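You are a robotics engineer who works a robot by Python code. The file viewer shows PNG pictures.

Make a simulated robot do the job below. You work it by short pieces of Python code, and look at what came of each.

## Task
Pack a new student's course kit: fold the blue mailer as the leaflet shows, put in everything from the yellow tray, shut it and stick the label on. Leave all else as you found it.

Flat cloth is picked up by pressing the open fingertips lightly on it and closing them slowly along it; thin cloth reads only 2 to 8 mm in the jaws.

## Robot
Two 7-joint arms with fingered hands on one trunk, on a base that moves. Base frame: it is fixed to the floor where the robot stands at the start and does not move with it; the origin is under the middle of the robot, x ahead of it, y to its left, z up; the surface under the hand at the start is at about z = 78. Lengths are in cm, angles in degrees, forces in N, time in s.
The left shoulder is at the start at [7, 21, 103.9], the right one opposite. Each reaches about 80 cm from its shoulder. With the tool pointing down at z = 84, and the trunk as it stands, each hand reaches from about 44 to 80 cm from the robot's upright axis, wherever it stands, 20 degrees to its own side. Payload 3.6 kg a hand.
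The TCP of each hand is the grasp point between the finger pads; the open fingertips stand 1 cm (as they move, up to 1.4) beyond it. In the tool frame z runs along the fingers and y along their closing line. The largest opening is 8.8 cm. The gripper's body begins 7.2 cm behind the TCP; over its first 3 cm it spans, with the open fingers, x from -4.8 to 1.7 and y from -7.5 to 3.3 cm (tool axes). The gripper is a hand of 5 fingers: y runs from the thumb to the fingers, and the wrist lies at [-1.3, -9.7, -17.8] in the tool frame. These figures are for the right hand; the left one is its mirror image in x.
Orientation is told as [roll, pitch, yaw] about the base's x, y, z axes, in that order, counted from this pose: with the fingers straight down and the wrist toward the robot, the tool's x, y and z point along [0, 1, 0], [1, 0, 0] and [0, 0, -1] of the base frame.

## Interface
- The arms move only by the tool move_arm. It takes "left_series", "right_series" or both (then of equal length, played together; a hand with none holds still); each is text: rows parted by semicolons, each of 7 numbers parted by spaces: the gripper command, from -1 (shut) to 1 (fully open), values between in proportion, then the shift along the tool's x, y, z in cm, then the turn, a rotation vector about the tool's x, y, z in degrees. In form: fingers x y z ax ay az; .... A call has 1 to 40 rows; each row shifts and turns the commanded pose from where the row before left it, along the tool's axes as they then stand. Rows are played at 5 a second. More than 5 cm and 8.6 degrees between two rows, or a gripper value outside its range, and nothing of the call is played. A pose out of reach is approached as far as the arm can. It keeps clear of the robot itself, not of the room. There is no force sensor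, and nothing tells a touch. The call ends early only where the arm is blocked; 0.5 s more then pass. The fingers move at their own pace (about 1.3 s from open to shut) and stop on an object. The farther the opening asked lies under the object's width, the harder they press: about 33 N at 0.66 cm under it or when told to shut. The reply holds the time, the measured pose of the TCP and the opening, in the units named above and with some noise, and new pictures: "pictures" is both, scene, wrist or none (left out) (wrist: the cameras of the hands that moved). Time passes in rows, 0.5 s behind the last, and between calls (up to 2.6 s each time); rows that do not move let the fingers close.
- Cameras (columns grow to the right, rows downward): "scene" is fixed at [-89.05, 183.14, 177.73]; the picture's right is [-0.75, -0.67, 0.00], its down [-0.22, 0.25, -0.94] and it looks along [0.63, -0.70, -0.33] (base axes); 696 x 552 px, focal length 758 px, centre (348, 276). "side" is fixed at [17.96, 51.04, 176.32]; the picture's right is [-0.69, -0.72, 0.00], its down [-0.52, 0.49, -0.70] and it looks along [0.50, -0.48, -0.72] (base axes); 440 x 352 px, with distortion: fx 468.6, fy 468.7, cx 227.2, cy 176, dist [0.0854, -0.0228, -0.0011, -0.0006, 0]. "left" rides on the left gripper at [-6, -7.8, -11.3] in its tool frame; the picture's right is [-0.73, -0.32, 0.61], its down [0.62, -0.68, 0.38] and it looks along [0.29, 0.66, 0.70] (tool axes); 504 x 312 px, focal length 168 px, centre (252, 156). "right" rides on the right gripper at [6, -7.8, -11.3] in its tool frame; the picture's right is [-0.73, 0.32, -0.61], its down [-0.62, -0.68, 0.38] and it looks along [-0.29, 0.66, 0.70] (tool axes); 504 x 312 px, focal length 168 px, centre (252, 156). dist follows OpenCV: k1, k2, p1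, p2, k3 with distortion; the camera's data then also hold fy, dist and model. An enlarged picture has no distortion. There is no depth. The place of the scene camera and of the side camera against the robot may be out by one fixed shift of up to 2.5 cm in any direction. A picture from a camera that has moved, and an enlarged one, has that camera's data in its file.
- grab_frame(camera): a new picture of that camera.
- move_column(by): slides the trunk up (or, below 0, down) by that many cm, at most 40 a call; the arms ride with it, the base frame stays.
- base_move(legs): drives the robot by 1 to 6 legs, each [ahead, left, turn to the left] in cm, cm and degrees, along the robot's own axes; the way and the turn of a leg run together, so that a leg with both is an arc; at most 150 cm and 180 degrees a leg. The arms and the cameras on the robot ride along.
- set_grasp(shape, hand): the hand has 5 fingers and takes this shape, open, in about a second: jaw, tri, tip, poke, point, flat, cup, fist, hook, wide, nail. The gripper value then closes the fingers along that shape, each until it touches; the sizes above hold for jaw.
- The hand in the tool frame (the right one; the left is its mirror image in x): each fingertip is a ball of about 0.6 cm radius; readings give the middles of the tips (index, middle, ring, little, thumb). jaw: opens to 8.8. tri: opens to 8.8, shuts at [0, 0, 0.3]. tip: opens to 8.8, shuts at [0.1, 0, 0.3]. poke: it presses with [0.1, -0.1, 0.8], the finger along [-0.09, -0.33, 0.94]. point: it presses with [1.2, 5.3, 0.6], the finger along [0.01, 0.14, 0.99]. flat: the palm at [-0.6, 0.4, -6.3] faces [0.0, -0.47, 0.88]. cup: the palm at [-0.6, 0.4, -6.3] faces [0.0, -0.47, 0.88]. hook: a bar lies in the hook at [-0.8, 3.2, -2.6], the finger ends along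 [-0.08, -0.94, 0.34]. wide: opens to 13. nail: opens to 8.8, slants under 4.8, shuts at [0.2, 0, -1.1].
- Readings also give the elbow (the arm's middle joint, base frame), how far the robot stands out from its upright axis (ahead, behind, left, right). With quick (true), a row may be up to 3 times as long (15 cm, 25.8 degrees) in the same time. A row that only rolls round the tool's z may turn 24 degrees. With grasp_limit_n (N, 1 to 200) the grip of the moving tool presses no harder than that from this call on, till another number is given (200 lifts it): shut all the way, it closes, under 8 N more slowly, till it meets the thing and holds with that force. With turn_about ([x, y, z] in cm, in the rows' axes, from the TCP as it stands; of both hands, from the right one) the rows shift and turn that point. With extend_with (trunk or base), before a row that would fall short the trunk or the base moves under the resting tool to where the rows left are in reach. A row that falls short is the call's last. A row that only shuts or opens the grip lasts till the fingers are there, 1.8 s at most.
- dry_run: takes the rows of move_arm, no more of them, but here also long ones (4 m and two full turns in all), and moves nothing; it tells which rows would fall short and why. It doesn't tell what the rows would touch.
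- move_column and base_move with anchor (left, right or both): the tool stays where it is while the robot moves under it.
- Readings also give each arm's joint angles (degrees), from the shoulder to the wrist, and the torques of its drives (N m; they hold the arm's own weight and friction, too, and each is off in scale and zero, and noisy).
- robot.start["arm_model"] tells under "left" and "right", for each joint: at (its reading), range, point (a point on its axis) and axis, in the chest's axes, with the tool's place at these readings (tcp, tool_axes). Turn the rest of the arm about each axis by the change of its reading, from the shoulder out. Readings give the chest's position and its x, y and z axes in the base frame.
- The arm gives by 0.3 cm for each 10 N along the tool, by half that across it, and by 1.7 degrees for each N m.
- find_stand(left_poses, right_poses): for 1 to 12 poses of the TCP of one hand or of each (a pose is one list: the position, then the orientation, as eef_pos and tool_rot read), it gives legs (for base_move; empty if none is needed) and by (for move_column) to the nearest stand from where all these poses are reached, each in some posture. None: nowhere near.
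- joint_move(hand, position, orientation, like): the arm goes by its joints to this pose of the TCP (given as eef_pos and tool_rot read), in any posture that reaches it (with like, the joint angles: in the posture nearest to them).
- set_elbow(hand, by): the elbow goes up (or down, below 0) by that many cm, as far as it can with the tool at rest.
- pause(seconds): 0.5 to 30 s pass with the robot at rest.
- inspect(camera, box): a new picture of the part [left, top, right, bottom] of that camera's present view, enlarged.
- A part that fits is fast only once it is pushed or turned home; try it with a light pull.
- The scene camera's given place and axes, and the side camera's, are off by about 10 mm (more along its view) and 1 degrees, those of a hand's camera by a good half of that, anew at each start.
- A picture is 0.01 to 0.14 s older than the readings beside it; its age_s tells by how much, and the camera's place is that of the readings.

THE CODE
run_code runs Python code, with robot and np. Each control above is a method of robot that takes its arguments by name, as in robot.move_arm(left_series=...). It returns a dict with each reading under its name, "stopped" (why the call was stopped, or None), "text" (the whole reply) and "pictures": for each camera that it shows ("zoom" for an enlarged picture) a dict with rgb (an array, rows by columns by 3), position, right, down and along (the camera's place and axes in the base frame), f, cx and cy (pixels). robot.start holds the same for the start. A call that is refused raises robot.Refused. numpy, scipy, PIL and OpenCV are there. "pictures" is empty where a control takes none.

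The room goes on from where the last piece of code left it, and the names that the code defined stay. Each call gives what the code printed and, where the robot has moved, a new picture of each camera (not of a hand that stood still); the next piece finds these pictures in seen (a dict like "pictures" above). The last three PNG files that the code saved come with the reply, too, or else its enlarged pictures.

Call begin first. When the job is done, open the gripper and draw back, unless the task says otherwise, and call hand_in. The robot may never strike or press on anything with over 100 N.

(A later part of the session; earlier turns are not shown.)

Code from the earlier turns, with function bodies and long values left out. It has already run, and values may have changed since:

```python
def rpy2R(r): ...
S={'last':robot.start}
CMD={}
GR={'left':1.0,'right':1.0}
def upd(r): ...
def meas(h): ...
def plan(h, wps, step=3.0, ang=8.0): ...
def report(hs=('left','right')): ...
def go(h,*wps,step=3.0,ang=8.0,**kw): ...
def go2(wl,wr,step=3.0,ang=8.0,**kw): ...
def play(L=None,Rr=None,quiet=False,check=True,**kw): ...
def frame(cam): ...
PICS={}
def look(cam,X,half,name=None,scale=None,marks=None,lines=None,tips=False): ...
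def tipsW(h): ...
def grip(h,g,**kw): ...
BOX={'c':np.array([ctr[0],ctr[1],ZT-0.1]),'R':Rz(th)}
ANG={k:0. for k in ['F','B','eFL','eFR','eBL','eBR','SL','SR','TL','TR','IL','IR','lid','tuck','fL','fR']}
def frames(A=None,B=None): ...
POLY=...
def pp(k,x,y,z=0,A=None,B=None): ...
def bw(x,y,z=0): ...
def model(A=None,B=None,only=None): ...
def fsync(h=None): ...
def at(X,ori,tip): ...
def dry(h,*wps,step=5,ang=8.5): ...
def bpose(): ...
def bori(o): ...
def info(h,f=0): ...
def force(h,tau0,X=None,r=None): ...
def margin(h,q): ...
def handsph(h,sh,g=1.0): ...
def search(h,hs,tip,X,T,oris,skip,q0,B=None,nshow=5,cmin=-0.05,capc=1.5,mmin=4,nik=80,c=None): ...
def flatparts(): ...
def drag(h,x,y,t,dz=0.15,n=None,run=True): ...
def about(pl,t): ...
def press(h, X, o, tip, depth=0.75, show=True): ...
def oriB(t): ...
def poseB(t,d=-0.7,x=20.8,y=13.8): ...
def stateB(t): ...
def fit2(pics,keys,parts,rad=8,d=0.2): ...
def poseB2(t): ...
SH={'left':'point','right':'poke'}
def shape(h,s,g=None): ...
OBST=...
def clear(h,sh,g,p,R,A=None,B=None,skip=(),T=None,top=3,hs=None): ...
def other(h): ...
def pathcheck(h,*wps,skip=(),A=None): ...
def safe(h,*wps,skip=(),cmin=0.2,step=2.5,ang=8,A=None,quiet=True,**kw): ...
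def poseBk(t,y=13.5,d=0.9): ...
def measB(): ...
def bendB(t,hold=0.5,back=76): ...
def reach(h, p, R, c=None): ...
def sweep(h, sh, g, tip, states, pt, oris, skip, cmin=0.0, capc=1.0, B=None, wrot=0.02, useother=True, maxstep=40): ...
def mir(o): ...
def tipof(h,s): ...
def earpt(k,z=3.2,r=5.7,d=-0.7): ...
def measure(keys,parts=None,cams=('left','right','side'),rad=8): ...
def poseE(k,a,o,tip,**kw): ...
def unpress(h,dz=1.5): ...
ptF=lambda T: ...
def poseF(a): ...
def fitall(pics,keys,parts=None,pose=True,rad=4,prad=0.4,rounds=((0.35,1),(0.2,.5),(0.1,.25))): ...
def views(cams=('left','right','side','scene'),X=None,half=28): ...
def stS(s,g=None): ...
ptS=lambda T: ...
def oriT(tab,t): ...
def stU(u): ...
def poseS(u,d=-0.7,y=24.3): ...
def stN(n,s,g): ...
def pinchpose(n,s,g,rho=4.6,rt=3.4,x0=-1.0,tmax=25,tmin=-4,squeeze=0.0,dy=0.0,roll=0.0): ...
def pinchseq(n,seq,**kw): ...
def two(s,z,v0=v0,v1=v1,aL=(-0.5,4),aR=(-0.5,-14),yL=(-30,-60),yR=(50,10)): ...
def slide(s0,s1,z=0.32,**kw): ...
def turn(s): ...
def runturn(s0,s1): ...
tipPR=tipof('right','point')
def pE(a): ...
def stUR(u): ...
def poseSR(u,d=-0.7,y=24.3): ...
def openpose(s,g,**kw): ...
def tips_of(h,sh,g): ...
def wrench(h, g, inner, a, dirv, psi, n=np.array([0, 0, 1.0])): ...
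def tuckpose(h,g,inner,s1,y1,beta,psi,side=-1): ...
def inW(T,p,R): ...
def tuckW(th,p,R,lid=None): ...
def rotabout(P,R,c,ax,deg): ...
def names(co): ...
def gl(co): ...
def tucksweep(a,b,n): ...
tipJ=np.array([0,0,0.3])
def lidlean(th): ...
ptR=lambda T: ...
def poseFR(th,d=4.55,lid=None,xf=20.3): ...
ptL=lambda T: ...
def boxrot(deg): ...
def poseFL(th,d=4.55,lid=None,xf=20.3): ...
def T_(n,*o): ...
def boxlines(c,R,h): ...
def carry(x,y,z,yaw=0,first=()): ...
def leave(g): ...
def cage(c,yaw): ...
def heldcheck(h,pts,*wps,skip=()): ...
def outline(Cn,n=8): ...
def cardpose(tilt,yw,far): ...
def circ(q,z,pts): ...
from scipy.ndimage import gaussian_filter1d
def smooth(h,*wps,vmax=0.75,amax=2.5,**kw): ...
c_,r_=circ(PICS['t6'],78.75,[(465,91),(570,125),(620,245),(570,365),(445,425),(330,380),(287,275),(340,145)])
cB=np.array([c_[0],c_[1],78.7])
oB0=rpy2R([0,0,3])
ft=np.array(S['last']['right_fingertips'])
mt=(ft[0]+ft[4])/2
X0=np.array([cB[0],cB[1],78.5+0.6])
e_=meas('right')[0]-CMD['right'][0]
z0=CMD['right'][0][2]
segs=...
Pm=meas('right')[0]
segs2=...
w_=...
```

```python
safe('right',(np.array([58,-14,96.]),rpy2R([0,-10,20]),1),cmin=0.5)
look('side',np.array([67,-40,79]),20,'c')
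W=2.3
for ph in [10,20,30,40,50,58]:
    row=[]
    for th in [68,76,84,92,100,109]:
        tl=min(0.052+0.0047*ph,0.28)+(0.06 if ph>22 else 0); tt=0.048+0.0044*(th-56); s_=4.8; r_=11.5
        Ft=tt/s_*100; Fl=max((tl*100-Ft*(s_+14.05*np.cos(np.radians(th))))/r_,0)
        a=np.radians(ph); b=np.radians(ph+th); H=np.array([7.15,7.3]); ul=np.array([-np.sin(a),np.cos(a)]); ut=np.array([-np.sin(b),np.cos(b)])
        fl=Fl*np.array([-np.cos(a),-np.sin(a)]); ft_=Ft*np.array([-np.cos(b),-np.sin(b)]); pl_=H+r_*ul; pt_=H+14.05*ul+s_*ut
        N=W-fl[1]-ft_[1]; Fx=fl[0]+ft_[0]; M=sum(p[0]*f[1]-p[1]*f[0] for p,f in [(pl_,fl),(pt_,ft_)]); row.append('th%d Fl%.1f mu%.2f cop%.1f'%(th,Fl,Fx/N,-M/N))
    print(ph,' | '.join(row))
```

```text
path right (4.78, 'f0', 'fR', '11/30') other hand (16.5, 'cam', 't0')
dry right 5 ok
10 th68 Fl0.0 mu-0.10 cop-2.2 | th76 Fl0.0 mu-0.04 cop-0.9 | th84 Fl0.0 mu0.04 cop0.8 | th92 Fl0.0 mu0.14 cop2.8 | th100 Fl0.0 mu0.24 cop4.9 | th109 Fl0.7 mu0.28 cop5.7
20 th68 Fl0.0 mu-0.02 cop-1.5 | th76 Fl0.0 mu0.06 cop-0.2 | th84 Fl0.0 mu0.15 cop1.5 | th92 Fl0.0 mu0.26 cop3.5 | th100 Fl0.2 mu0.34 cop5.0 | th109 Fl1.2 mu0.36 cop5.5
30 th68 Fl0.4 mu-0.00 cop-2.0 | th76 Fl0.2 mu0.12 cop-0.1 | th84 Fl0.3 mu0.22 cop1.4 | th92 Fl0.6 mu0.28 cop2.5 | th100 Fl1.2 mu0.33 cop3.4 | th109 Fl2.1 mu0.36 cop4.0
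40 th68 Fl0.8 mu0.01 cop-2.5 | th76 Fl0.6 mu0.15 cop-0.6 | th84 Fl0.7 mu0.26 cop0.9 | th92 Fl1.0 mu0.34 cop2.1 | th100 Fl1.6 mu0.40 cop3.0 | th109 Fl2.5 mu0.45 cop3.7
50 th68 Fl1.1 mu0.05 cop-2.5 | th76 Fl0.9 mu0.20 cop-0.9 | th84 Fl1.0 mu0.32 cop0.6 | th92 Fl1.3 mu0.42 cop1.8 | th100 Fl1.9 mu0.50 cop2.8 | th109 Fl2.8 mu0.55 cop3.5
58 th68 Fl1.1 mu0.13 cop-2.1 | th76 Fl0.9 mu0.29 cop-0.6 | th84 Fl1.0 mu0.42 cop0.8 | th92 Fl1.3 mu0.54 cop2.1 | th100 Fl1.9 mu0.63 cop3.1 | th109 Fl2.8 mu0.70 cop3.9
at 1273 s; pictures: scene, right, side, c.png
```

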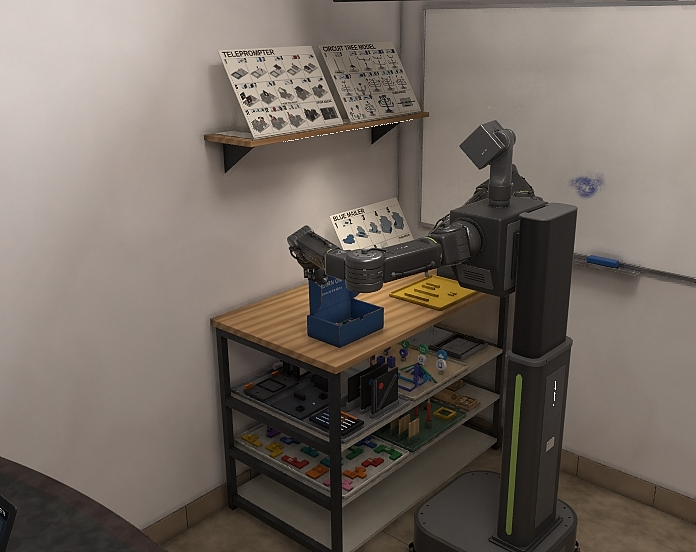

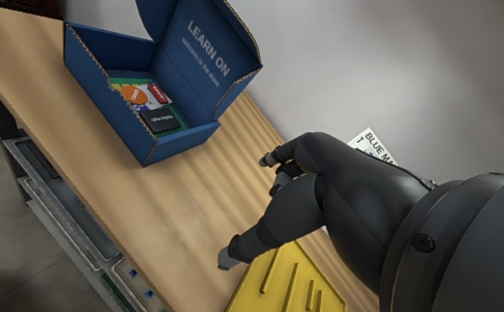

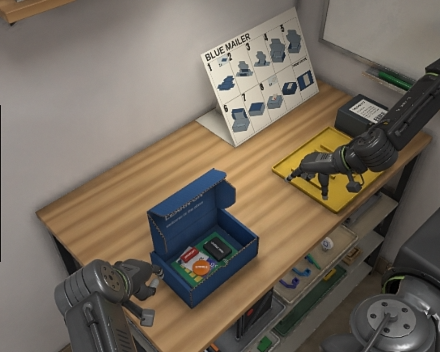

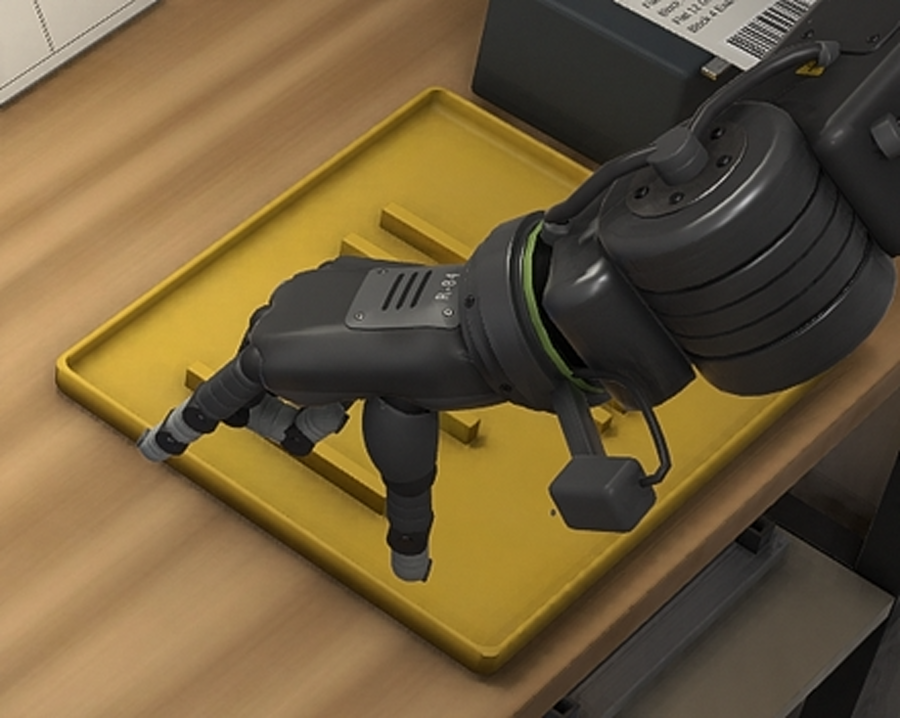

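```python
import inspect as _insp
report(('left','right'))
print(BOX, ANG)
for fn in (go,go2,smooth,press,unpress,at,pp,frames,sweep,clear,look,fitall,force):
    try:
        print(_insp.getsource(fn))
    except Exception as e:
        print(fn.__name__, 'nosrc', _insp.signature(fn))
print(POLY)
```

```text
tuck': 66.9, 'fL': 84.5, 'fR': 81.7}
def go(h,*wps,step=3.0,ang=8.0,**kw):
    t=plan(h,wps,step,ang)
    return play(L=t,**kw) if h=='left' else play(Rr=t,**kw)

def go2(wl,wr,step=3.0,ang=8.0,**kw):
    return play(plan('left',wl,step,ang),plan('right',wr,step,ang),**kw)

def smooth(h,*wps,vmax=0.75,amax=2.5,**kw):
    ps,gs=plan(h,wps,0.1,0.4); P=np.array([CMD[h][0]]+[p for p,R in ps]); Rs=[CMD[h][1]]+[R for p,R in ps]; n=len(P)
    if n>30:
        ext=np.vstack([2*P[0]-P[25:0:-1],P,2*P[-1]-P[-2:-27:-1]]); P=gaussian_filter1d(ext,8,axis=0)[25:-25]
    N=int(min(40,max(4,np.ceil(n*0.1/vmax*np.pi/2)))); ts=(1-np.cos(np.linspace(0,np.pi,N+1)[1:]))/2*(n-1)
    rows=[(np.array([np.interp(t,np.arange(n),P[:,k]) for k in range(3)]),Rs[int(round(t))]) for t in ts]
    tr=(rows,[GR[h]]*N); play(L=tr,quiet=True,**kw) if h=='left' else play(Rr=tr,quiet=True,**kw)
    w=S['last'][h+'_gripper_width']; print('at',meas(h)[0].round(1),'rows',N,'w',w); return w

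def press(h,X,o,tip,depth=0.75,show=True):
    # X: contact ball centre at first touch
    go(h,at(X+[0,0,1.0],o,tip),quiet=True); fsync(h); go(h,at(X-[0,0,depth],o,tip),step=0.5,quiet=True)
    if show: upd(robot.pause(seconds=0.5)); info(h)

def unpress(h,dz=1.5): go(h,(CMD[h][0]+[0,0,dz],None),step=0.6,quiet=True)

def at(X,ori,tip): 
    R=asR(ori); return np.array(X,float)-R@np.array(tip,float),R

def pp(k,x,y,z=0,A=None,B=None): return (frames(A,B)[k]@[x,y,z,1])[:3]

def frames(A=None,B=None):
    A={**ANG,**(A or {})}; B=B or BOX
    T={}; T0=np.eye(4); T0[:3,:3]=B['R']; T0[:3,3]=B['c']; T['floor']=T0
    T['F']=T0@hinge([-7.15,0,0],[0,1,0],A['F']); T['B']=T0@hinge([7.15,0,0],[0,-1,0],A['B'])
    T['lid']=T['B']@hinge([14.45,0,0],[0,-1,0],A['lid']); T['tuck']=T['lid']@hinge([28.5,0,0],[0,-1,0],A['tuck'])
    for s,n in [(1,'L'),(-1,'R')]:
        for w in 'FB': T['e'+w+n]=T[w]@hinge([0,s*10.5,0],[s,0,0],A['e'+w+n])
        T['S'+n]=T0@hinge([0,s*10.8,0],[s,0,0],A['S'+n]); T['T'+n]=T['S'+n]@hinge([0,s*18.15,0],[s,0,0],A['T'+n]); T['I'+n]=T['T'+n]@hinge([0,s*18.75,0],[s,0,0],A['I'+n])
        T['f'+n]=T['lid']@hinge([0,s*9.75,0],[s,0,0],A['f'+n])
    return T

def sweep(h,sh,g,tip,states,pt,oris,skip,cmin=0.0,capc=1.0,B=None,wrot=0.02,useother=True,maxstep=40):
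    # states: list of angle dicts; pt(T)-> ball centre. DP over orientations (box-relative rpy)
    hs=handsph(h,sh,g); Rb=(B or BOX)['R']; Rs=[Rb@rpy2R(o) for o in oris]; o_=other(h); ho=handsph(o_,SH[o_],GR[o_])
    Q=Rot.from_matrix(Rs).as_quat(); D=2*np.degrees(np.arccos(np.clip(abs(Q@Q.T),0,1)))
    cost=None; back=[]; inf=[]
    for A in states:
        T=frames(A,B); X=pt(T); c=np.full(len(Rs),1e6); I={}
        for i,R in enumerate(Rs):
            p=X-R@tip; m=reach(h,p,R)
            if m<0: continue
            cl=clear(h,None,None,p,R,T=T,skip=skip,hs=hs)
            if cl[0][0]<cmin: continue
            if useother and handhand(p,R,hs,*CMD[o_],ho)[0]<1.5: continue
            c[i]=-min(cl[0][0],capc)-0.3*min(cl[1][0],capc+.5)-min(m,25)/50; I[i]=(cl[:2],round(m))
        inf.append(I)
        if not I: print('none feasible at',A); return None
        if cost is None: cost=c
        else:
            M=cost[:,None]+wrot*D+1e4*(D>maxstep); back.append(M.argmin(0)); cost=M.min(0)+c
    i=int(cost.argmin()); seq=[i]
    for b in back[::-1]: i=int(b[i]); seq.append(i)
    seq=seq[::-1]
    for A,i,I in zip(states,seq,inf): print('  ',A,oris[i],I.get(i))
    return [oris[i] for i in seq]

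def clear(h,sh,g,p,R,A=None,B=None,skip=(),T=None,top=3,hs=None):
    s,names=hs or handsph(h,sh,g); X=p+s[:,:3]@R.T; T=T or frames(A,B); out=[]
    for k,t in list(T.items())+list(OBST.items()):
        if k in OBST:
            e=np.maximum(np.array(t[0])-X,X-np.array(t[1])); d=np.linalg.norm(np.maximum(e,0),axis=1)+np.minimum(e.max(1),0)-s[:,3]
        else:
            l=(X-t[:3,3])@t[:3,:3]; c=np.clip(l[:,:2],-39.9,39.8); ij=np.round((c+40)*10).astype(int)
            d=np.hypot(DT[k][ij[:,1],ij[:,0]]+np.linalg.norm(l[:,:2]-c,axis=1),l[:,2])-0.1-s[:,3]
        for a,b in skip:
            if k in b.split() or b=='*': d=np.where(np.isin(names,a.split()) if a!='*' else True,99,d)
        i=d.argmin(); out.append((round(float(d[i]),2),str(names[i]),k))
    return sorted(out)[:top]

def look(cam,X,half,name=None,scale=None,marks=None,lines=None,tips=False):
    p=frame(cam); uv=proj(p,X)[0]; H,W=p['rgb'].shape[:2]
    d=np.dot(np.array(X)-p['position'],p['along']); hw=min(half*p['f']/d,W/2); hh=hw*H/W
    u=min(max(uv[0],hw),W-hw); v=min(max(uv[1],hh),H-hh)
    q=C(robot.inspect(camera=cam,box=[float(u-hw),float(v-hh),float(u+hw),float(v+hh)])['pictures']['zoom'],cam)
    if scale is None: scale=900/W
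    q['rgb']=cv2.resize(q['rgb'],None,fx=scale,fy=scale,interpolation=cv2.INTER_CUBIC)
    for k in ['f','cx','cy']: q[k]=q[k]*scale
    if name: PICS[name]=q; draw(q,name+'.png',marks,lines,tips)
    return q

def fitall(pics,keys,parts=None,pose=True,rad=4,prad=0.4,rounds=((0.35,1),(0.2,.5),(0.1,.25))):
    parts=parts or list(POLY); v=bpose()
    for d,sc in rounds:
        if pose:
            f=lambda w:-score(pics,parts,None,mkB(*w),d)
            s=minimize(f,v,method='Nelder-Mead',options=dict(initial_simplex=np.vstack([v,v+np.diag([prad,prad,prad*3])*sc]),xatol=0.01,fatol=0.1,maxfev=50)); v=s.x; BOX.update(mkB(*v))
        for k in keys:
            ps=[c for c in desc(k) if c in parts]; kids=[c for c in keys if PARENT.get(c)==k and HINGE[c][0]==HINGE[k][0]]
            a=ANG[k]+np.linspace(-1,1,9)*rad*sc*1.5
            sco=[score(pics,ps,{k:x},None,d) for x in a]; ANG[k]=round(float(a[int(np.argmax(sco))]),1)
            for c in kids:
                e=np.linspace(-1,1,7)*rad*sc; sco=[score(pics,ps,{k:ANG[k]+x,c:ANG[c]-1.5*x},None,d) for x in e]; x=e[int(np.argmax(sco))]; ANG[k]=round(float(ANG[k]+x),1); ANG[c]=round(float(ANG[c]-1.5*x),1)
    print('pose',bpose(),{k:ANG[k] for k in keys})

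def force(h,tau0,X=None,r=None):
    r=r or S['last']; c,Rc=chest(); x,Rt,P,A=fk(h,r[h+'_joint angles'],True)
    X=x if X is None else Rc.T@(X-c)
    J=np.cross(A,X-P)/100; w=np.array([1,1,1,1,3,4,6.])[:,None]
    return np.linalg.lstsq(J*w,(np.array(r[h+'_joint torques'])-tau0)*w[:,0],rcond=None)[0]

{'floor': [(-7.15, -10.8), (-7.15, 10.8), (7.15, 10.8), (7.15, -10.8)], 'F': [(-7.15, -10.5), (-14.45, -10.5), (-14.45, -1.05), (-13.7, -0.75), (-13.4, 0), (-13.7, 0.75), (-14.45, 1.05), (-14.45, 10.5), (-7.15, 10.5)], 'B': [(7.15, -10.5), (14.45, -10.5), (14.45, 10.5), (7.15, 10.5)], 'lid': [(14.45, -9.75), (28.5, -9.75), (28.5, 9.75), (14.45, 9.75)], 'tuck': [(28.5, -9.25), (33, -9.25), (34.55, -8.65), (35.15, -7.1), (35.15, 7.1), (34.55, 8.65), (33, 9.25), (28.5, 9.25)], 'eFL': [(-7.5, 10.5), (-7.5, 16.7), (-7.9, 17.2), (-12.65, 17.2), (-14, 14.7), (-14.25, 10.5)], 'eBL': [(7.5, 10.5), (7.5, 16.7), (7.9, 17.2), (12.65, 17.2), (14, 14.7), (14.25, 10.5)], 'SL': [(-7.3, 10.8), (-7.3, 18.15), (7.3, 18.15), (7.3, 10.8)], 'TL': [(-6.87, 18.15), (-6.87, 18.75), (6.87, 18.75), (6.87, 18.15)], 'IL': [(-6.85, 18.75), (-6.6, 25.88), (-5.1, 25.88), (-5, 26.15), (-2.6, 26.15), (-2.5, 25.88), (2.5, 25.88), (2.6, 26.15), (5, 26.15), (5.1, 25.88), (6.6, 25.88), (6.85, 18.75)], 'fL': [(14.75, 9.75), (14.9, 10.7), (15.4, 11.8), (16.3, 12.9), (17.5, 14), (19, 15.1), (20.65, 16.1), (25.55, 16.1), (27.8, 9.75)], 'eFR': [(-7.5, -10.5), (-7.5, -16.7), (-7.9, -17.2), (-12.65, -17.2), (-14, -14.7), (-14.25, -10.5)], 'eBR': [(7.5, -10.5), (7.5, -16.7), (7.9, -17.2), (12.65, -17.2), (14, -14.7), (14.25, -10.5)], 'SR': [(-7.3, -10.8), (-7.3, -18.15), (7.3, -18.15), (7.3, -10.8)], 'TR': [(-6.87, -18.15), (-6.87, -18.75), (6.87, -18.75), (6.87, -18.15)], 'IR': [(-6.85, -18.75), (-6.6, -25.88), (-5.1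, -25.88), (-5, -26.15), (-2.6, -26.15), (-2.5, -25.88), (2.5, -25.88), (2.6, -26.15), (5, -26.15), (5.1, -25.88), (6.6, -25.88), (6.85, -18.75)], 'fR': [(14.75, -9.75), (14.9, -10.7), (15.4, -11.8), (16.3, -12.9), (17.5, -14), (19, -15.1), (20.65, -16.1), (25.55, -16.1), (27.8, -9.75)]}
at 1273 s; pictures: none, as the robot has not moved
```

```python
report(('left','right'))
print(BOX, ANG)
q=look('side',bw(2,0,10),24,'s1',lines=model())
q=look('scene',bw(2,0,10),24,'c1',lines=model())
q=look('scene',bw(-20,-10,10),90,'c2')
```

```text
left pos [ 57.77  32.86 101.94] rpy [ -0.1  -0.1 -60.2] w 8.07 err [-0.01  0.08  0.01] aerr 0.1 q [74, 88, -73, 108, 116, -64, -46]
right pos [ 58.18 -14.04  95.9 ] rpy [ 0.1 -9.7 20.1] w 8.52 err [ 0.18 -0.04 -0.1 ] aerr 0.3 q [107, 50, -127, 138, 27, -57, 93]
{'c': array([68.1 ,  9.1 , 78.27]), 'R': array([[ 1.,  0.,  0.],
       [-0.,  1., -0.],
       [-0.,  0.,  1.]])} {'F': 89.5, 'B': 90.9, 'eFL': 90, 'eFR': 90, 'eBL': 90, 'eBR': 90, 'SL': 89.4, 'SR': 90, 'TL': 90, 'TR': 90, 'IL': 90, 'IR': 90, 'lid': -1.0, 'tuck': 66.9, 'fL': 84.5, 'fR': 81.7}
at 1273 s; pictures: s1.png, c1.png, c2.png
```

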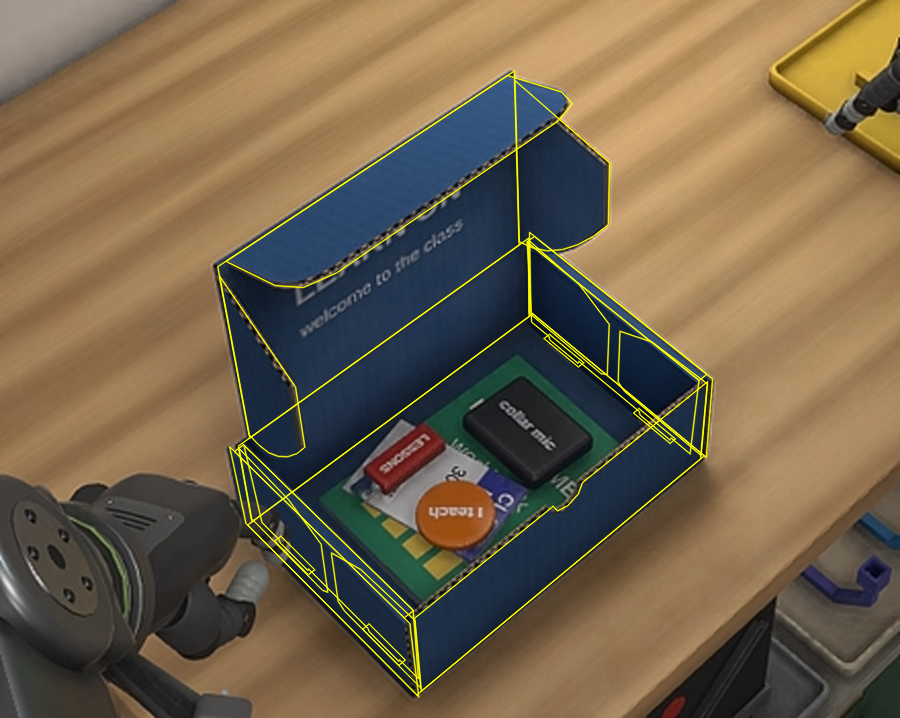

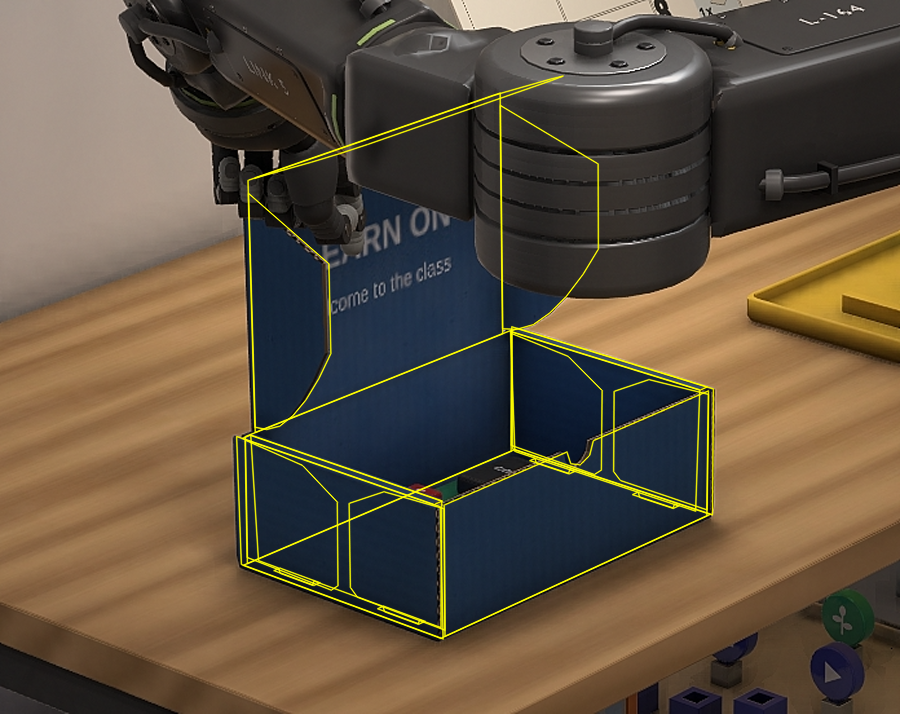

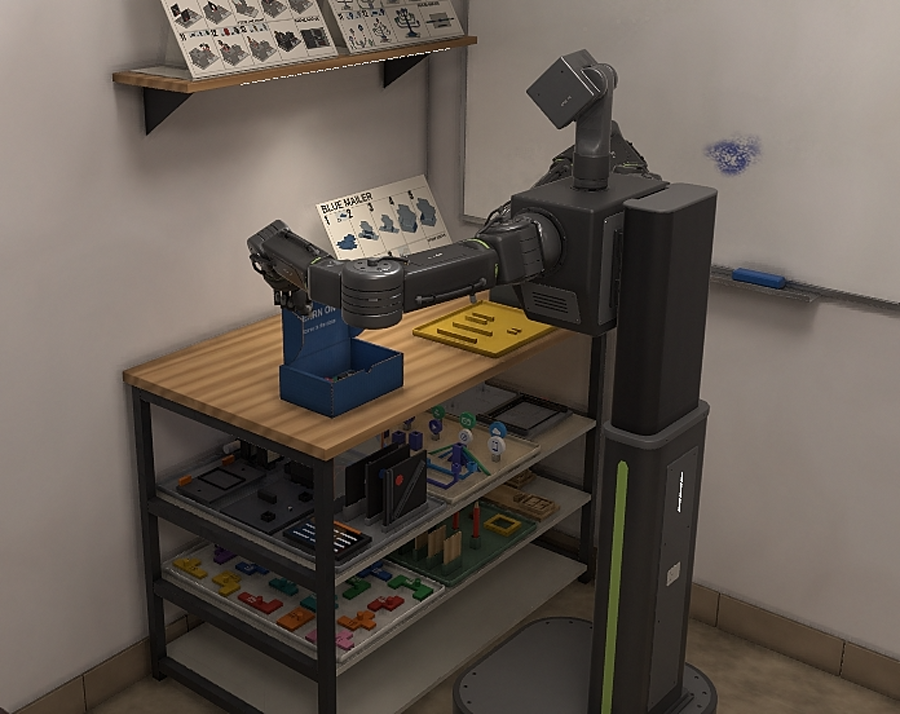

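```python
p=frame('side'); 
import PIL.Image as _I
_I.fromarray(p['rgb']).resize((880,704)).save('sd.png')
print([k for k in PICS.keys() if 'leaf' in k.lower() or 'lf' in k.lower()])
print(OBST)
q=look('scene',[100,-42,98],26,'lf1')
q=look('side',[100,-42,92],20,'lf2')
```

```text
[]
{'table': ([52.5, -75, 70], [113, 31.2, np.float64(78.16992158659357)]), 'tray': ([55, -54.5, 70], [80.3, -25.3, np.float64(81.36992158659358)]), 'leaf': ([94, -62, 70], [113, -25.3, 106]), 'disp': ([66, -68, 70], [81, -54.5, 86])}
at 1273 s; pictures: sd.png, lf1.png, lf2.png
```

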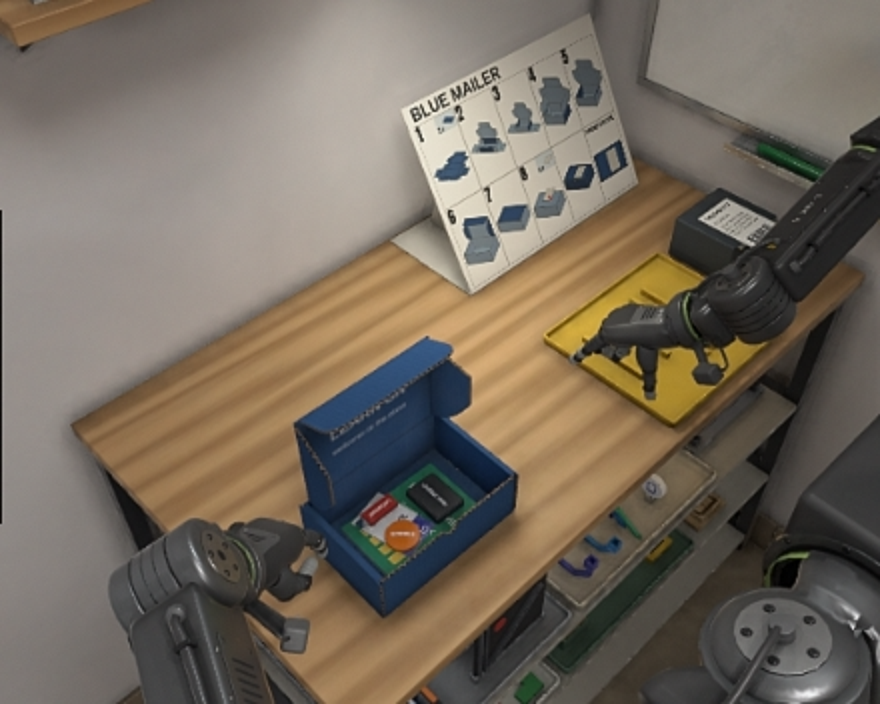

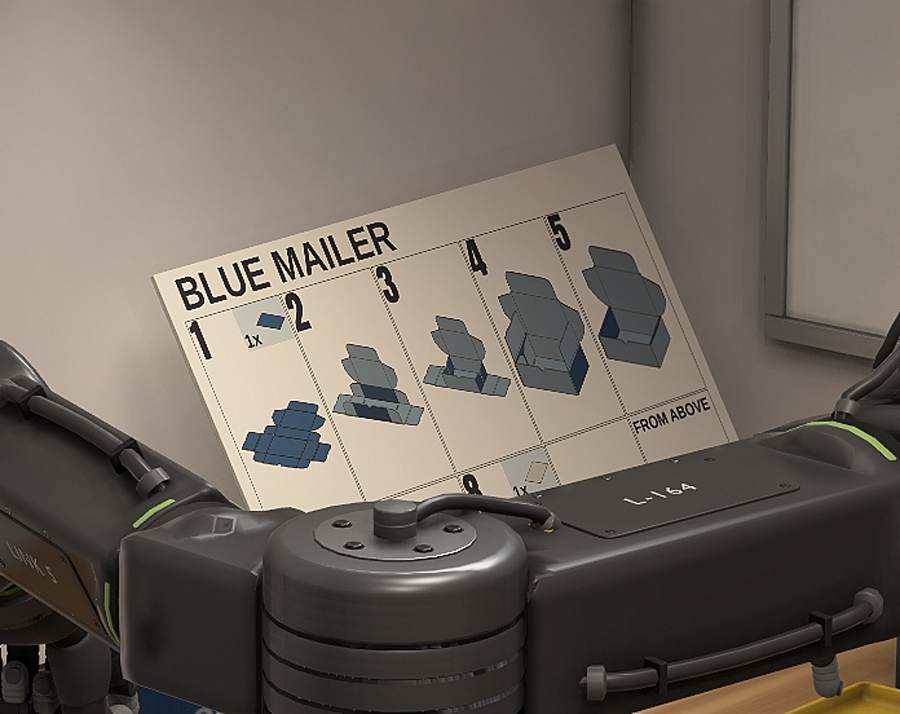

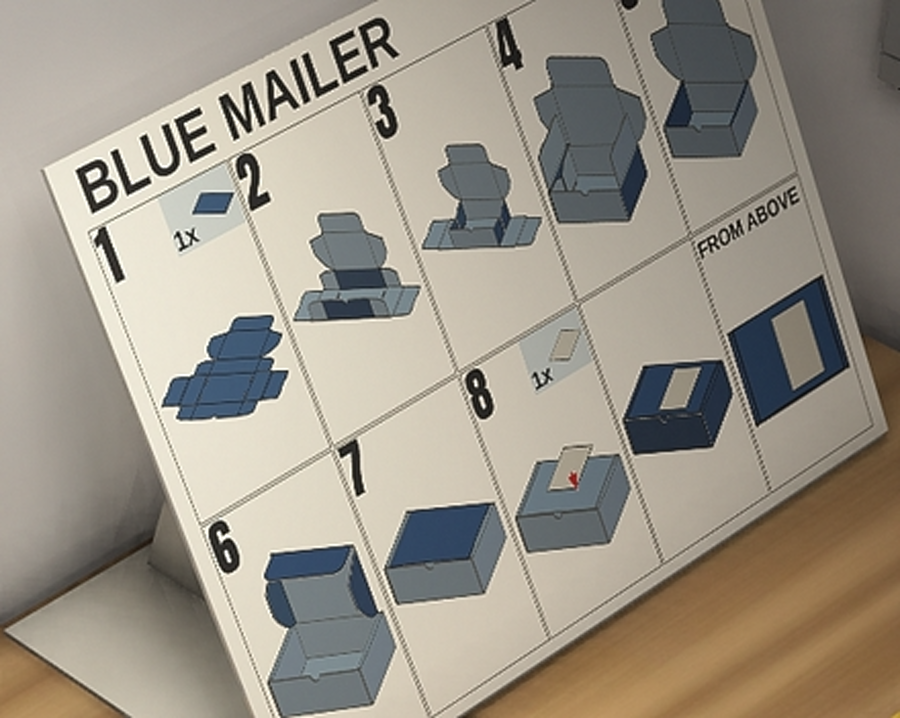

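```python
import itertools
ST=[dict(lid=a,tuck=b,fL=min(90,84.5+max(0,a-25)*0.2),fR=min(90,82+max(0,a-25)*0.3)) for a,b in [(0,67),(15,78),(30,85),(42,85),(50,88),(54,98),(57,109),(62,109),(65,108)]]
def scan(h,sh,g,tip,states,pt,oris,skip,cs,top=8,capc=1.2):
    hs=handsph(h,sh,g); Ts=[frames(A) for A in states]; Xs=[pt(T) for T in Ts]; out=[]
    for o in oris:
        R=BOX['R']@rpy2R(o); ms=[min(reach(h,X-R@tip,R,c=np.array(c)) for X in Xs) for c in cs]
        if max(ms)<0: continue
        worst=(99,)
        for k,(T,X) in enumerate(zip(Ts,Xs)):
            cl=clear(h,None,None,X-R@tip,R,T=T,skip=skip,hs=hs)[0]+(k,)
            worst=min(worst,cl)
            if worst[0]<-0.1: break
        if worst[0]>=-0.1: out.append((min(worst[0],capc)+min(max(ms),25)/50,o,worst,np.round(ms)))
    out.sort(key=lambda t:-t[0])
    for t in out[:top]: print('  ',t[1:])
    return out
cs=[[14.5,-2.6,119.4],[14.5,9,119.4],[8,9,119.4],[14.5,9,112],[8,9,112],[20,9,119.4]]
ptR=lambda T:(T['tuck']@[33.2,0,-0.7,1])[:3]
oris=list(itertools.product(range(-45,46,15),range(-60,-9,10),range(0,61,15)))
print('right point'); oR=scan('right','point',1,tipPR,ST,ptR,oris,[('f0','tuck')],cs,top=14)
```

```text
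right point
   ((30, -60, 0), (-0.04, 't0', 'tuck', 2), array([36., 47., 51., 58., 63., 41.]))
   ((30, -50, 0), (-0.04, 't0', 'tuck', 2), array([41., 57., 61., 43., 48., 49.]))
   ((30, -40, 0), (-0.04, 't0', 'tuck', 2), array([36., 41., 46., 27., 33., 39.]))
   ((30, -30, 0), (-0.04, 't0', 'tuck', 1), array([24., 27., 33., 16., 24., 23.]))
   ((30, -20, 0), (-0.04, 't0', 'tuck', 1), array([ 15.,  20.,  28., -10.,  23., -10.]))
   ((30, -10, 0), (-0.04, 't0', 'tuck', 0), array([ 19.,  18.,  31., -10.,  33., -10.]))
   ((-45, -60, 45), (-0.05, 't0', 'tuck', 4), array([16., 28., 35., 34., 42., 18.]))
   ((-45, -50, 45), (-0.05, 't0', 'tuck', 3), array([21., 35., 44., 35., 42., 24.]))
   ((-45, -40, 45), (-0.05, 't0', 'tuck', 3), array([20., 35., 41., 23., 30., 25.]))
   ((-45, -40, 60), (-0.05, 't0', 'tuck', 3), array([43., 48., 53., 34., 41., 46.]))
   ((-45, -30, 45), (-0.05, 't0', 'tuck', 3), array([14., 23., 29., 10., 17., 18.]))
   ((-45, -30, 60), (-0.05, 't0', 'tuck', 3), array([30., 33., 40., 21., 30., 29.]))
   ((-45, -20, 60), (-0.05, 't0', 'tuck', 2), array([ 17.,  20.,  29., -10.,  20., -10.]))
   ((-30, -60, 30), (-0.05, 't0', 'tuck', 4), array([13., 25., 34., 29., 38., 15.]))
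at 1273 s; pictures: none, as the robot has not moved
```

```python
oris=list(itertools.product([-15,0,15,30],range(-60,-19,10),range(0,46,15)))
print('right point'); oR=scan('right','point',1,tipPR,ST,ptR,oris,[('f0 t0','tuck')],cs,top=80,capc=3)
ptL=lambda T:(T['lid']@[24.8,3.5,-0.7,1])[:3]
oris=list(itertools.product(range(-45,46,15),range(-30,31,15),range(-120,-14,15)))
print('left jaw'); oL=scan('left','jaw',-1,tipJ,ST[2:],ptL,oris,[('t0 t1 t2 t4 f0 f1 f2 f4','lid')],cs,top=30)
```

```text
right point
   ((-15, -50, 15), (0.77, 't4', 'tuck', 0), array([10., 22., 32., 17., 25., 10.]))
   ((0, -20, 15), (0.8, 't0', 'F', 8), array([ 10.,   8.,  18.,   8.,  21., -10.]))
   ((-15, -60, 15), (0.71, 't4', 'tuck', 1), array([10., 21., 30., 23., 33., 10.]))
   ((-15, -20, 30), (0.8, 't0', 'F', 8), array([  9.,   8.,  18.,   8.,  20., -10.]))
   ((0, -60, 0), (0.7, 't4', 'tuck', 1), array([ 6., 17., 26., 17., 27.,  6.]))
   ((0, -50, 0), (0.7, 't4', 'tuck', 0), array([ 5., 16., 27., 12., 21.,  5.]))
   ((-15, -20, 45), (0.63, 't4', 'tuck', 0), array([ 19.,  25.,  35.,  24.,  37., -10.]))
   ((0, -20, 30), (0.6, 'f1', 'tuck', 0), array([ 19.,  22.,  34.,  23.,  35., -10.]))
   ((-15, -40, 15), (0.62, 't4', 'tuck', 0), array([ 5., 16., 22.,  4., 12.,  7.]))
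   ((15, -50, 0), (0.56, 'f1', 'tuck', 1), array([22., 38., 46., 28., 35., 26.]))
   ((-15, -30, 30), (0.6, 't4', 'tuck', 0), array([ 11.,  15.,  22., -10.,  14., -10.]))
   ((0, -40, 0), (0.67, 't4', 'tuck', 0), array([ 1., 11., 18.,  1.,  8.,  2.]))
   ((15, -40, 0), (0.53, 'f1', 'tuck', 0), array([18., 27., 32., 13., 20., 22.]))
   ((0, -20, 0), (0.8, 't0', 'F', 8), array([ 4., -1.,  9.,  1., 11., -8.]))
   ((-15, -20, 15), (0.8, 't0', 'F', 8), array([ 3., -2.,  8., -0., 10., -9.]))
   ((15, -60, 0), (0.49, 'f1', 'tuck', 1), array([22., 35., 43., 39., 48., 25.]))
   ((15, -20, 0), (0.62, 'f1', 'tuck', 0), array([  7.,   8.,  16.,   5.,  16., -10.]))
   ((15, -30, 0), (0.55, 'f1', 'tuck', 0), array([ 8., 13., 19.,  2., 12.,  7.]))
   ((-15, -30, 15), (0.7, 't4', 'tuck', 0), array([-2.,  3., 10., -5.,  2., -3.]))
   ((0, -30, 15), (0.46, 'f1', 'tuck', 0), array([  9.,  12.,  21., -10.,  12., -10.]))
   ((0, -30, 0), (0.71, 't4', 'tuck', 0), array([-5., -0.,  8., -9.,  1., -7.]))
   ((-15, -20, 0), (0.8, 't0', 'F', 8), array([-2., -5.,  2., -4.,  3., -9.]))
   ((-15, -50, 0), (0.66, 't4', 'tuck', 1), array([ -9.,  -1.,   9.,  -4.,   6., -12.]))
   ((0, -50, 15), (0.33, 'f1', 'tuck', 0), array([27., 42., 47., 29., 35., 33.]))
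   ((0, -40, 15), (0.25, 'f1', 'tuck', 0), array([20., 26., 32., 13., 19., 22.]))
   ((0, -60, 15), (0.24, 'f1', 'tuck', 1), array([27., 41., 48., 45., 50., 31.]))
   ((15, -20, 15), (0.21, 'f1', 'tuck', 0), array([ 16.,  20.,  31., -10.,  31., -10.]))
   ((-15, -60, 0), (0.51, 't4', 'tuck', 1), array([ -8.,  -0.,   9.,   0.,  10., -11.]))
   ((0, -20, 45), (0.2, 'f1', 'tuck', 0), array([35., 46., 57., 47., 58., 38.]))
   ((-15, -40, 30), (0.19, 'f1', 'tuck', 0), array([24., 30., 35., 15., 22., 26.]))
   ((30, -60, 0), (0.17, 'f1', 'tuck', 1), array([36., 47., 51., 58., 63., 41.]))
   ((-15, -60, 30), (0.16, 'f1', 'tuck', 1), array([31., 45., 52., 49., 54., 36.]))
   ((30, -40, 0), (0.16, 'f1', 'tuck', 1), array([36., 41., 46., 27., 33., 39.]))
   ((-15, -30, 45), (0.12, 'f1', 'tuck', 0), array([ 23.,  33.,  41.,  25.,  35., -10.]))
   ((-15, -40, 0), (0.51, 't4', 'tuck', 0), array([-11.,  -5.,   5., -11.,  -2., -14.]))
   ((30, -50, 0), (0.1, 'f1', 'tuck', 1), array([41., 57., 61., 43., 48., 49.]))
   ((30, -30, 0), (0.09, 'f1', 'tuck', 0), array([24., 27., 33., 16., 24., 23.]))
   ((30, -20, 0), (0.05, 'f1', 'tuck', 0), array([ 15.,  20.,  28., -10.,  23., -10.]))
   ((-15, -50, 30), (0.04, 'f1', 'tuck', 0), array([32., 46., 51., 32., 38., 41.]))
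   ((0, -30, 30), (0.02, 'f1', 'tuck', 0), array([ 22.,  28.,  36.,  20.,  30., -10.]))
left jaw
   ((-30, -30, -60), (1.31, 't3', 'lid', 6), array([ 11.,  26., -10.,  28.,  13.,  36.]))
   ((-15, -30, -75), (1.58, 'f4', 'tuck', 0), array([ 10.,  25., -10.,  25.,  10.,  35.]))
   ((-15, -15, -75), (1.77, 'f4', 'tuck', 0), array([ 16.,  27., -10.,  25., -10.,  38.]))
   ((-15, 0, -75), (1.87, 't3', 'lid', 6), array([ 17.,  24., -10.,  19., -10.,  36.]))
   ((-15, 0, -60), (1.45, 'f4', 'tuck', 0), array([32., 40., 25., 35., 20., 50.]))
   ((-15, 15, -75), (1.7, 't3', 'lid', 6), array([ 14.,  17., -10.,  10., -10.,  28.]))
   ((-15, 15, -60), (1.62, 't3', 'lid', 6), array([ 24.,  27., -10.,  21., -10.,  38.]))
   ((-15, 15, -45), (1.44, 't3', 'lid', 6), array([34., 37., 22., 30., 16., 47.]))
   ((-15, 30, -45), (1.26, 't3', 'lid', 6), array([ 16.,  16., -10.,   9., -10.,  27.]))
   ((0, -30, -90), (1.3, 'f0', 'tuck', 0), array([ 10.,  24., -10.,  24.,   8.,  34.]))
   ((0, -15, -90), (1.24, 'f0', 'tuck', 0), array([18., 29., 13., 26., 11., 40.]))
   ((0, 0, -90), (1.22, 'f0', 'tuck', 0), array([24., 31., 14., 25.,  9., 41.]))
   ((0, 0, -75), (1.2, 'f4', 'tuck', 0), array([38., 45., 31., 39., 26., 55.]))
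   ((0, 15, -90), (1.22, 'f0', 'tuck', 0), array([ 26.,  28., -10.,  20., -10.,  38.]))
   ((0, 15, -75), (1.41, 'f4', 'tuck', 0), array([34., 35., 20., 27., 13., 44.]))
   ((0, 30, -75), (1.63, 'f4', 'tuck', 0), array([ 23.,  20., -10.,  12., -10.,  28.]))
   ((0, 30, -60), (1.63, 'f4', 'tuck', 0), array([ 25.,  21., -10.,  14., -10.,  29.]))
   ((0, 30, -45), (1.61, 'f4', 'tuck', 0), array([ 26.,  22., -10.,  15., -10.,  30.]))
   ((0, 30, -30), (1.53, 'f4', 'tuck', 0), array([ 26.,  23., -10.,  15., -10.,  30.]))
   ((0, 30, -15), (1.53, 'f4', 'tuck', 0), array([ 27.,  23., -10.,  15., -10.,  29.]))
   ((15, 30, -30), (1.23, 'f4', 'tuck', 0), array([ 28.,  21., -10.,  14., -10.,  26.]))
   ((0, 15, -60), (1.19, 'f4', 'tuck', 0), array([40., 41., 28., 33., 21., 49.]))
   ((0, 30, -90), (1.18, 'f0', 'tuck', 0), array([ 22.,  19., -10.,  11., -10.,  27.]))
   ((-15, 15, -30), (1.17, 't3', 'lid', 6), array([43., 46., 33., 38., 26., 54.]))
   ((15, 30, -15), (1.34, 'f4', 'tuck', 0), array([ 23.,  17., -10.,  10., -10.,  21.]))
   ((-15, 0, -90), (1.85, 't3', 'lid', 6), array([  2.,   9., -10.,   4., -10.,  21.]))
   ((-15, 30, -60), (1.44, 't3', 'lid', 6), array([ 11.,   9., -10.,   3., -10.,  21.]))
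   ((-15, -15, -90), (1.87, 'f0', 'tuck', 0), array([ -4.,   7., -10.,   5., -10.,  20.]))
   ((-15, 15, -90), (1.68, 't3', 'lid', 6), array([  5.,   6., -10.,  -0., -10.,  19.]))
   ((-30, -15, -60), (1.08, 't3', 'lid', 6), array([ 14.,  27., -10.,  25., -10.,  37.]))
at 1273 s; pictures: none, as the robot has not moved
```

```python
r=upd(robot.base_move(legs=[[0,8.5,0]])); print(r['stopped'],r['robot x, y, heading'],r['chest position'])
fsync(); report(('left','right'))
go('right',(None,None,1,1),grasp_limit_n=200,quiet=True)
shape('right','point',1); shape('left','jaw',1); upd(robot.pause(seconds=1.0)); grip('left',-1); upd(robot.pause(seconds=0.5))
report(('left','right')); print(S['last']['left_fingertips'],S['last']['right_fingertips'],GR,SH)
look('side',bw(2,0,10),24,'s1',lines=model()); look('scene',bw(2,0,10),24,'c1',lines=model())
```

```text
None [14.33, 5.66, -0.5] [14.67, 6.1, 119.48]
left pos [ 57.67  41.3  101.98] rpy [  0.   -0.1 -60.2] w 8.07 err [ 0.   -0.02  0.01] aerr 0.0 q [74, 88, -73, 108, 116, -64, -46]
right pos [58.23 -5.36 96.05] rpy [ 0.1 -9.7 20.1] w 8.52 err [-0.01 -0.01  0.  ] aerr 0.0 q [107, 50, -127, 138, 27, -58, 93]
left pos [ 57.67  41.3  101.98] rpy [  0.   -0.1 -60.2] w 0.0 err [ 0.   -0.02  0.01] aerr 0.0 q [74, 88, -73, 108, 116, -64, -46]
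right pos [58.23 -5.36 96.05] rpy [ 0.1 -9.7 20.1] w 0.01 err [-0.01 -0.01  0.  ] aerr 0.0 q [107, 50, -127, 138, 27, -58, 93]
[[-0.51, -0.22, 0.13], [0.98, 0.08, 0.17], [2.33, 0.19, 0.09], [3.58, 0.42, -1.02], [0.06, 0.32, -0.13]] [[1.25, 5.32, 0.03], [-0.75, -0.56, -4.82], [-2.13, -0.74, -5.33], [-3.07, -0.81, -5.65], [1.45, 2.62, -2.22]] {'left': -1.0, 'right': 1.0} {'left': 'jaw', 'right': 'point'}
at 1285 s; pictures: scene, right, left, side, s1.png, c1.png
```

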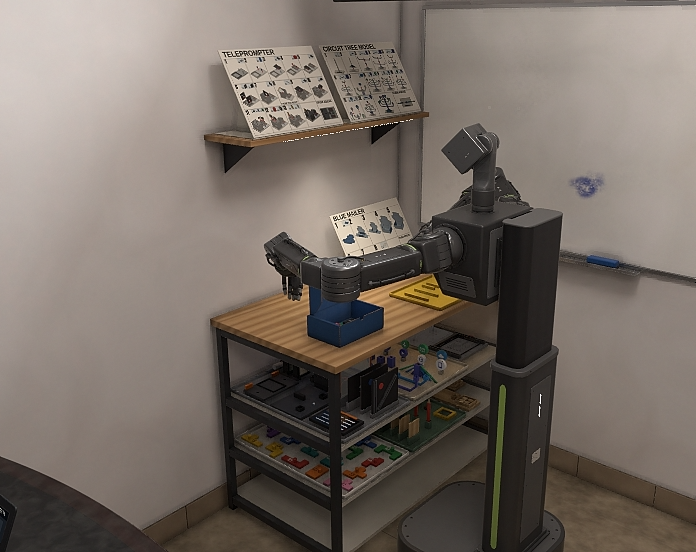

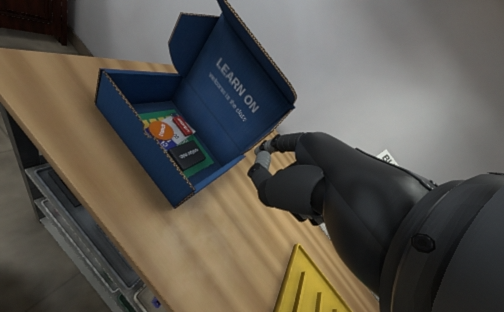

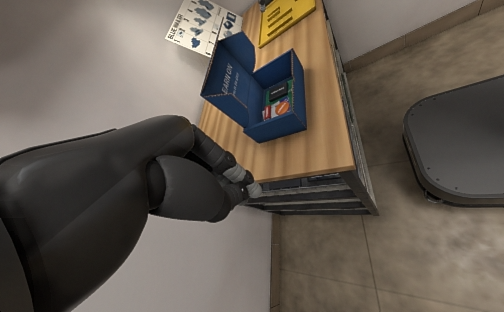

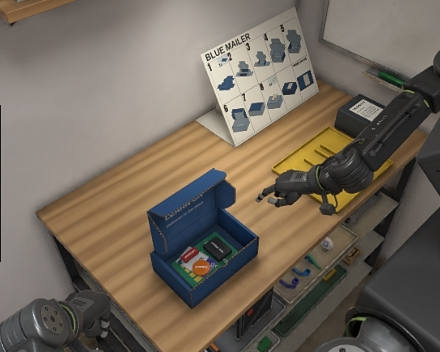

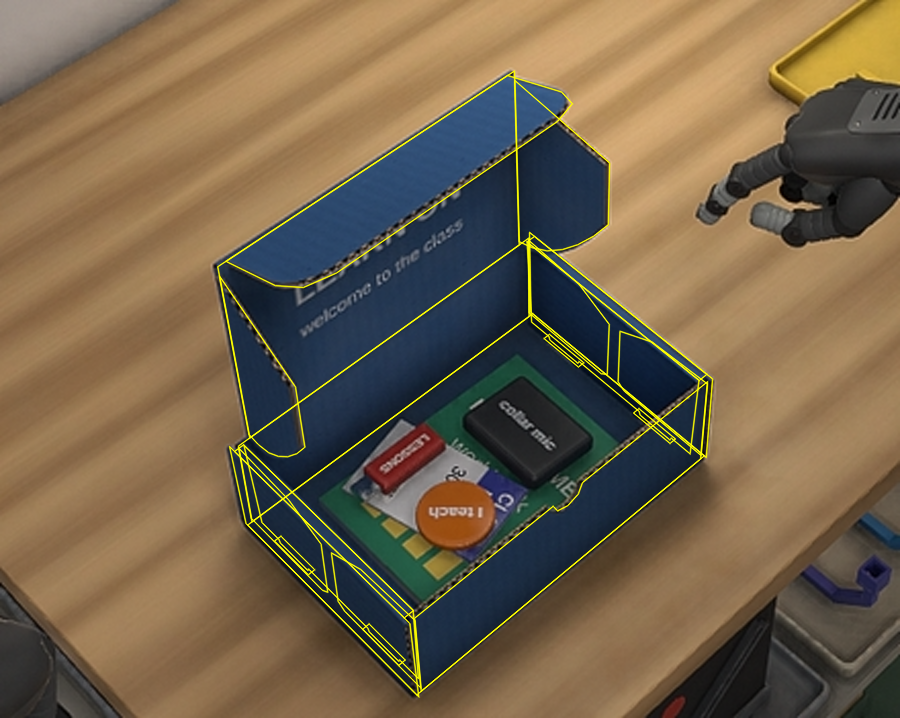

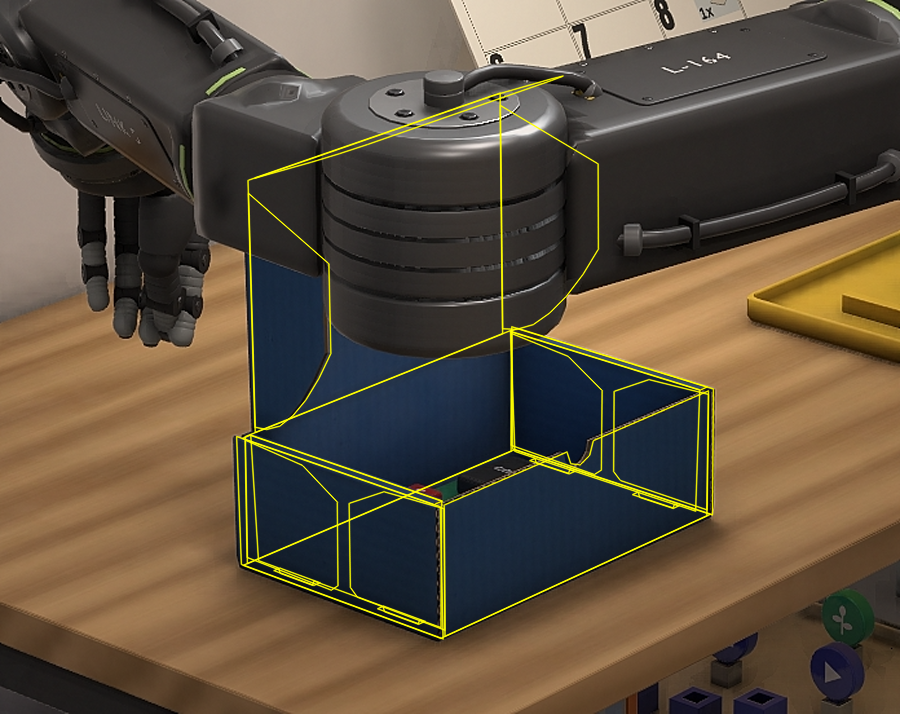

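```python
grip('left',0.2); upd(robot.pause(seconds=0.6)); go('left',(None,None,-0.95,6),quiet=True); upd(robot.pause(seconds=0.6)); print(S['last']['left_fingertips'])
def tk(a,b,s=4.7,y=0,z=-0.7): return pp('tuck',28.5+s,y,z,A=dict(lid=a,tuck=b))
oRt=bori((0,-45,8))
w1=at(tk(-1,67,z=-0.7)+[-6,-4,5],oRt,tipPR); w2=at(tk(-1,67,z=-2.2),oRt,tipPR)
print(w1[0],w2[0])
w0=(CMD['right'][0]+[-2,0,6],None)
safe('right',w0,w1,w2,cmin=0.5)
report(('right',)); info('right')
q=look('side',bw(2,0,12),24,'s1',lines=model(),tips=True); look('right',bw(2,0,12),40,'r1',lines=model(),tips=True)
```

```text
[[-0.46, 0.7, 0.39], [0.91, 0.7, 0.37], [2.32, 0.73, -0.04], [3.63, 0.89, -0.99], [-0.07, -0.65, 0.22]]
[ 61.5    3.35 103.36] [68.09  7.35 99.74]
path right (0.61, 't4', 'tuck', '38/38') other hand (26.2, 'cam', 'palm')
dry right 9 ['row 3, 4, 5 (row 3: joint 4 at its end (1 is at the shoulder); short by 2.0 cm and 8.0 degrees; another posture of the arm reaches the last pose; with extend_with the robot looks for a place from which the rows are in reach)']
Traceback (most recent call last):
  File "code197", line 7, in <module>
    safe('right',w0,w1,w2,cmin=0.5)
    ~~~~^^^^^^^^^^^^^^^^^^^^^^^^^^^
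  File "code51", line 29, in safe
    if not dry(h,*wps): raise RuntimeError('out of reach')
                        ^^^^^^^^^^^^^^^^^^^^^^^^^^^^^^^^^^
RuntimeError: out of reach
at 1291 s; pictures: scene, side
```

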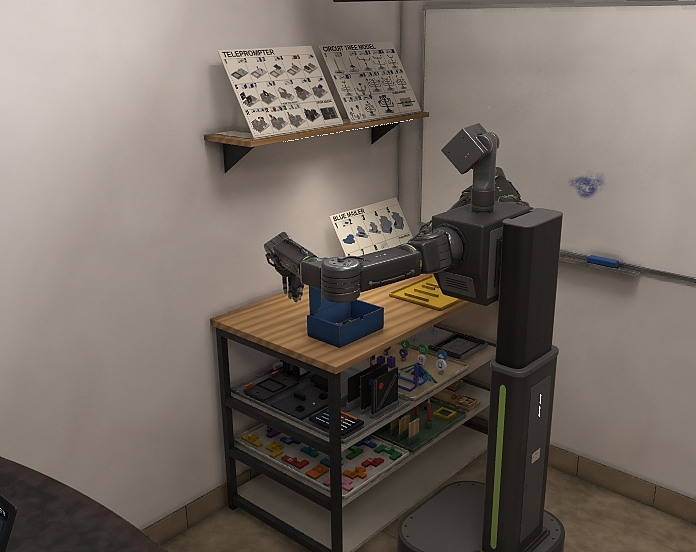

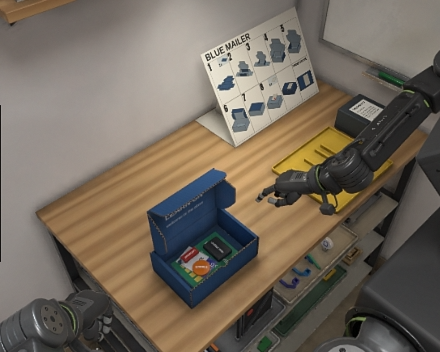

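```python
w0=([62,-6,103],(0,-15,20)); w1=([66,3,104],bori((0,-35,12)))
safe('right',w0,w1,w2,cmin=0.5)
report(('right',)); info('right')
q=look('side',bw(2,0,12),24,'s1',lines=model(),tips=True); look('right',bw(2,0,12),40,'r1',lines=model(),tips=True)
```

```text
path right (0.61, 't4', 'tuck', '37/37') other hand (26.2, 'cam', 'palm')
dry right 7 ['row 7 (row 7: joint 3, 6 at its end (1 is at the shoulder); short by 1.9 cm and 3.0 degrees; another posture of the arm reaches the last pose; with extend_with the robot looks for a place from which the rows are in reach)']
Traceback (most recent call last):
  File "code198", line 2, in <module>
    safe('right',w0,w1,w2,cmin=0.5)
    ~~~~^^^^^^^^^^^^^^^^^^^^^^^^^^^
  File "code51", line 29, in safe
    if not dry(h,*wps): raise RuntimeError('out of reach')
                        ^^^^^^^^^^^^^^^^^^^^^^^^^^^^^^^^^^
RuntimeError: out of reach
at 1291 s; pictures: scene, side
```

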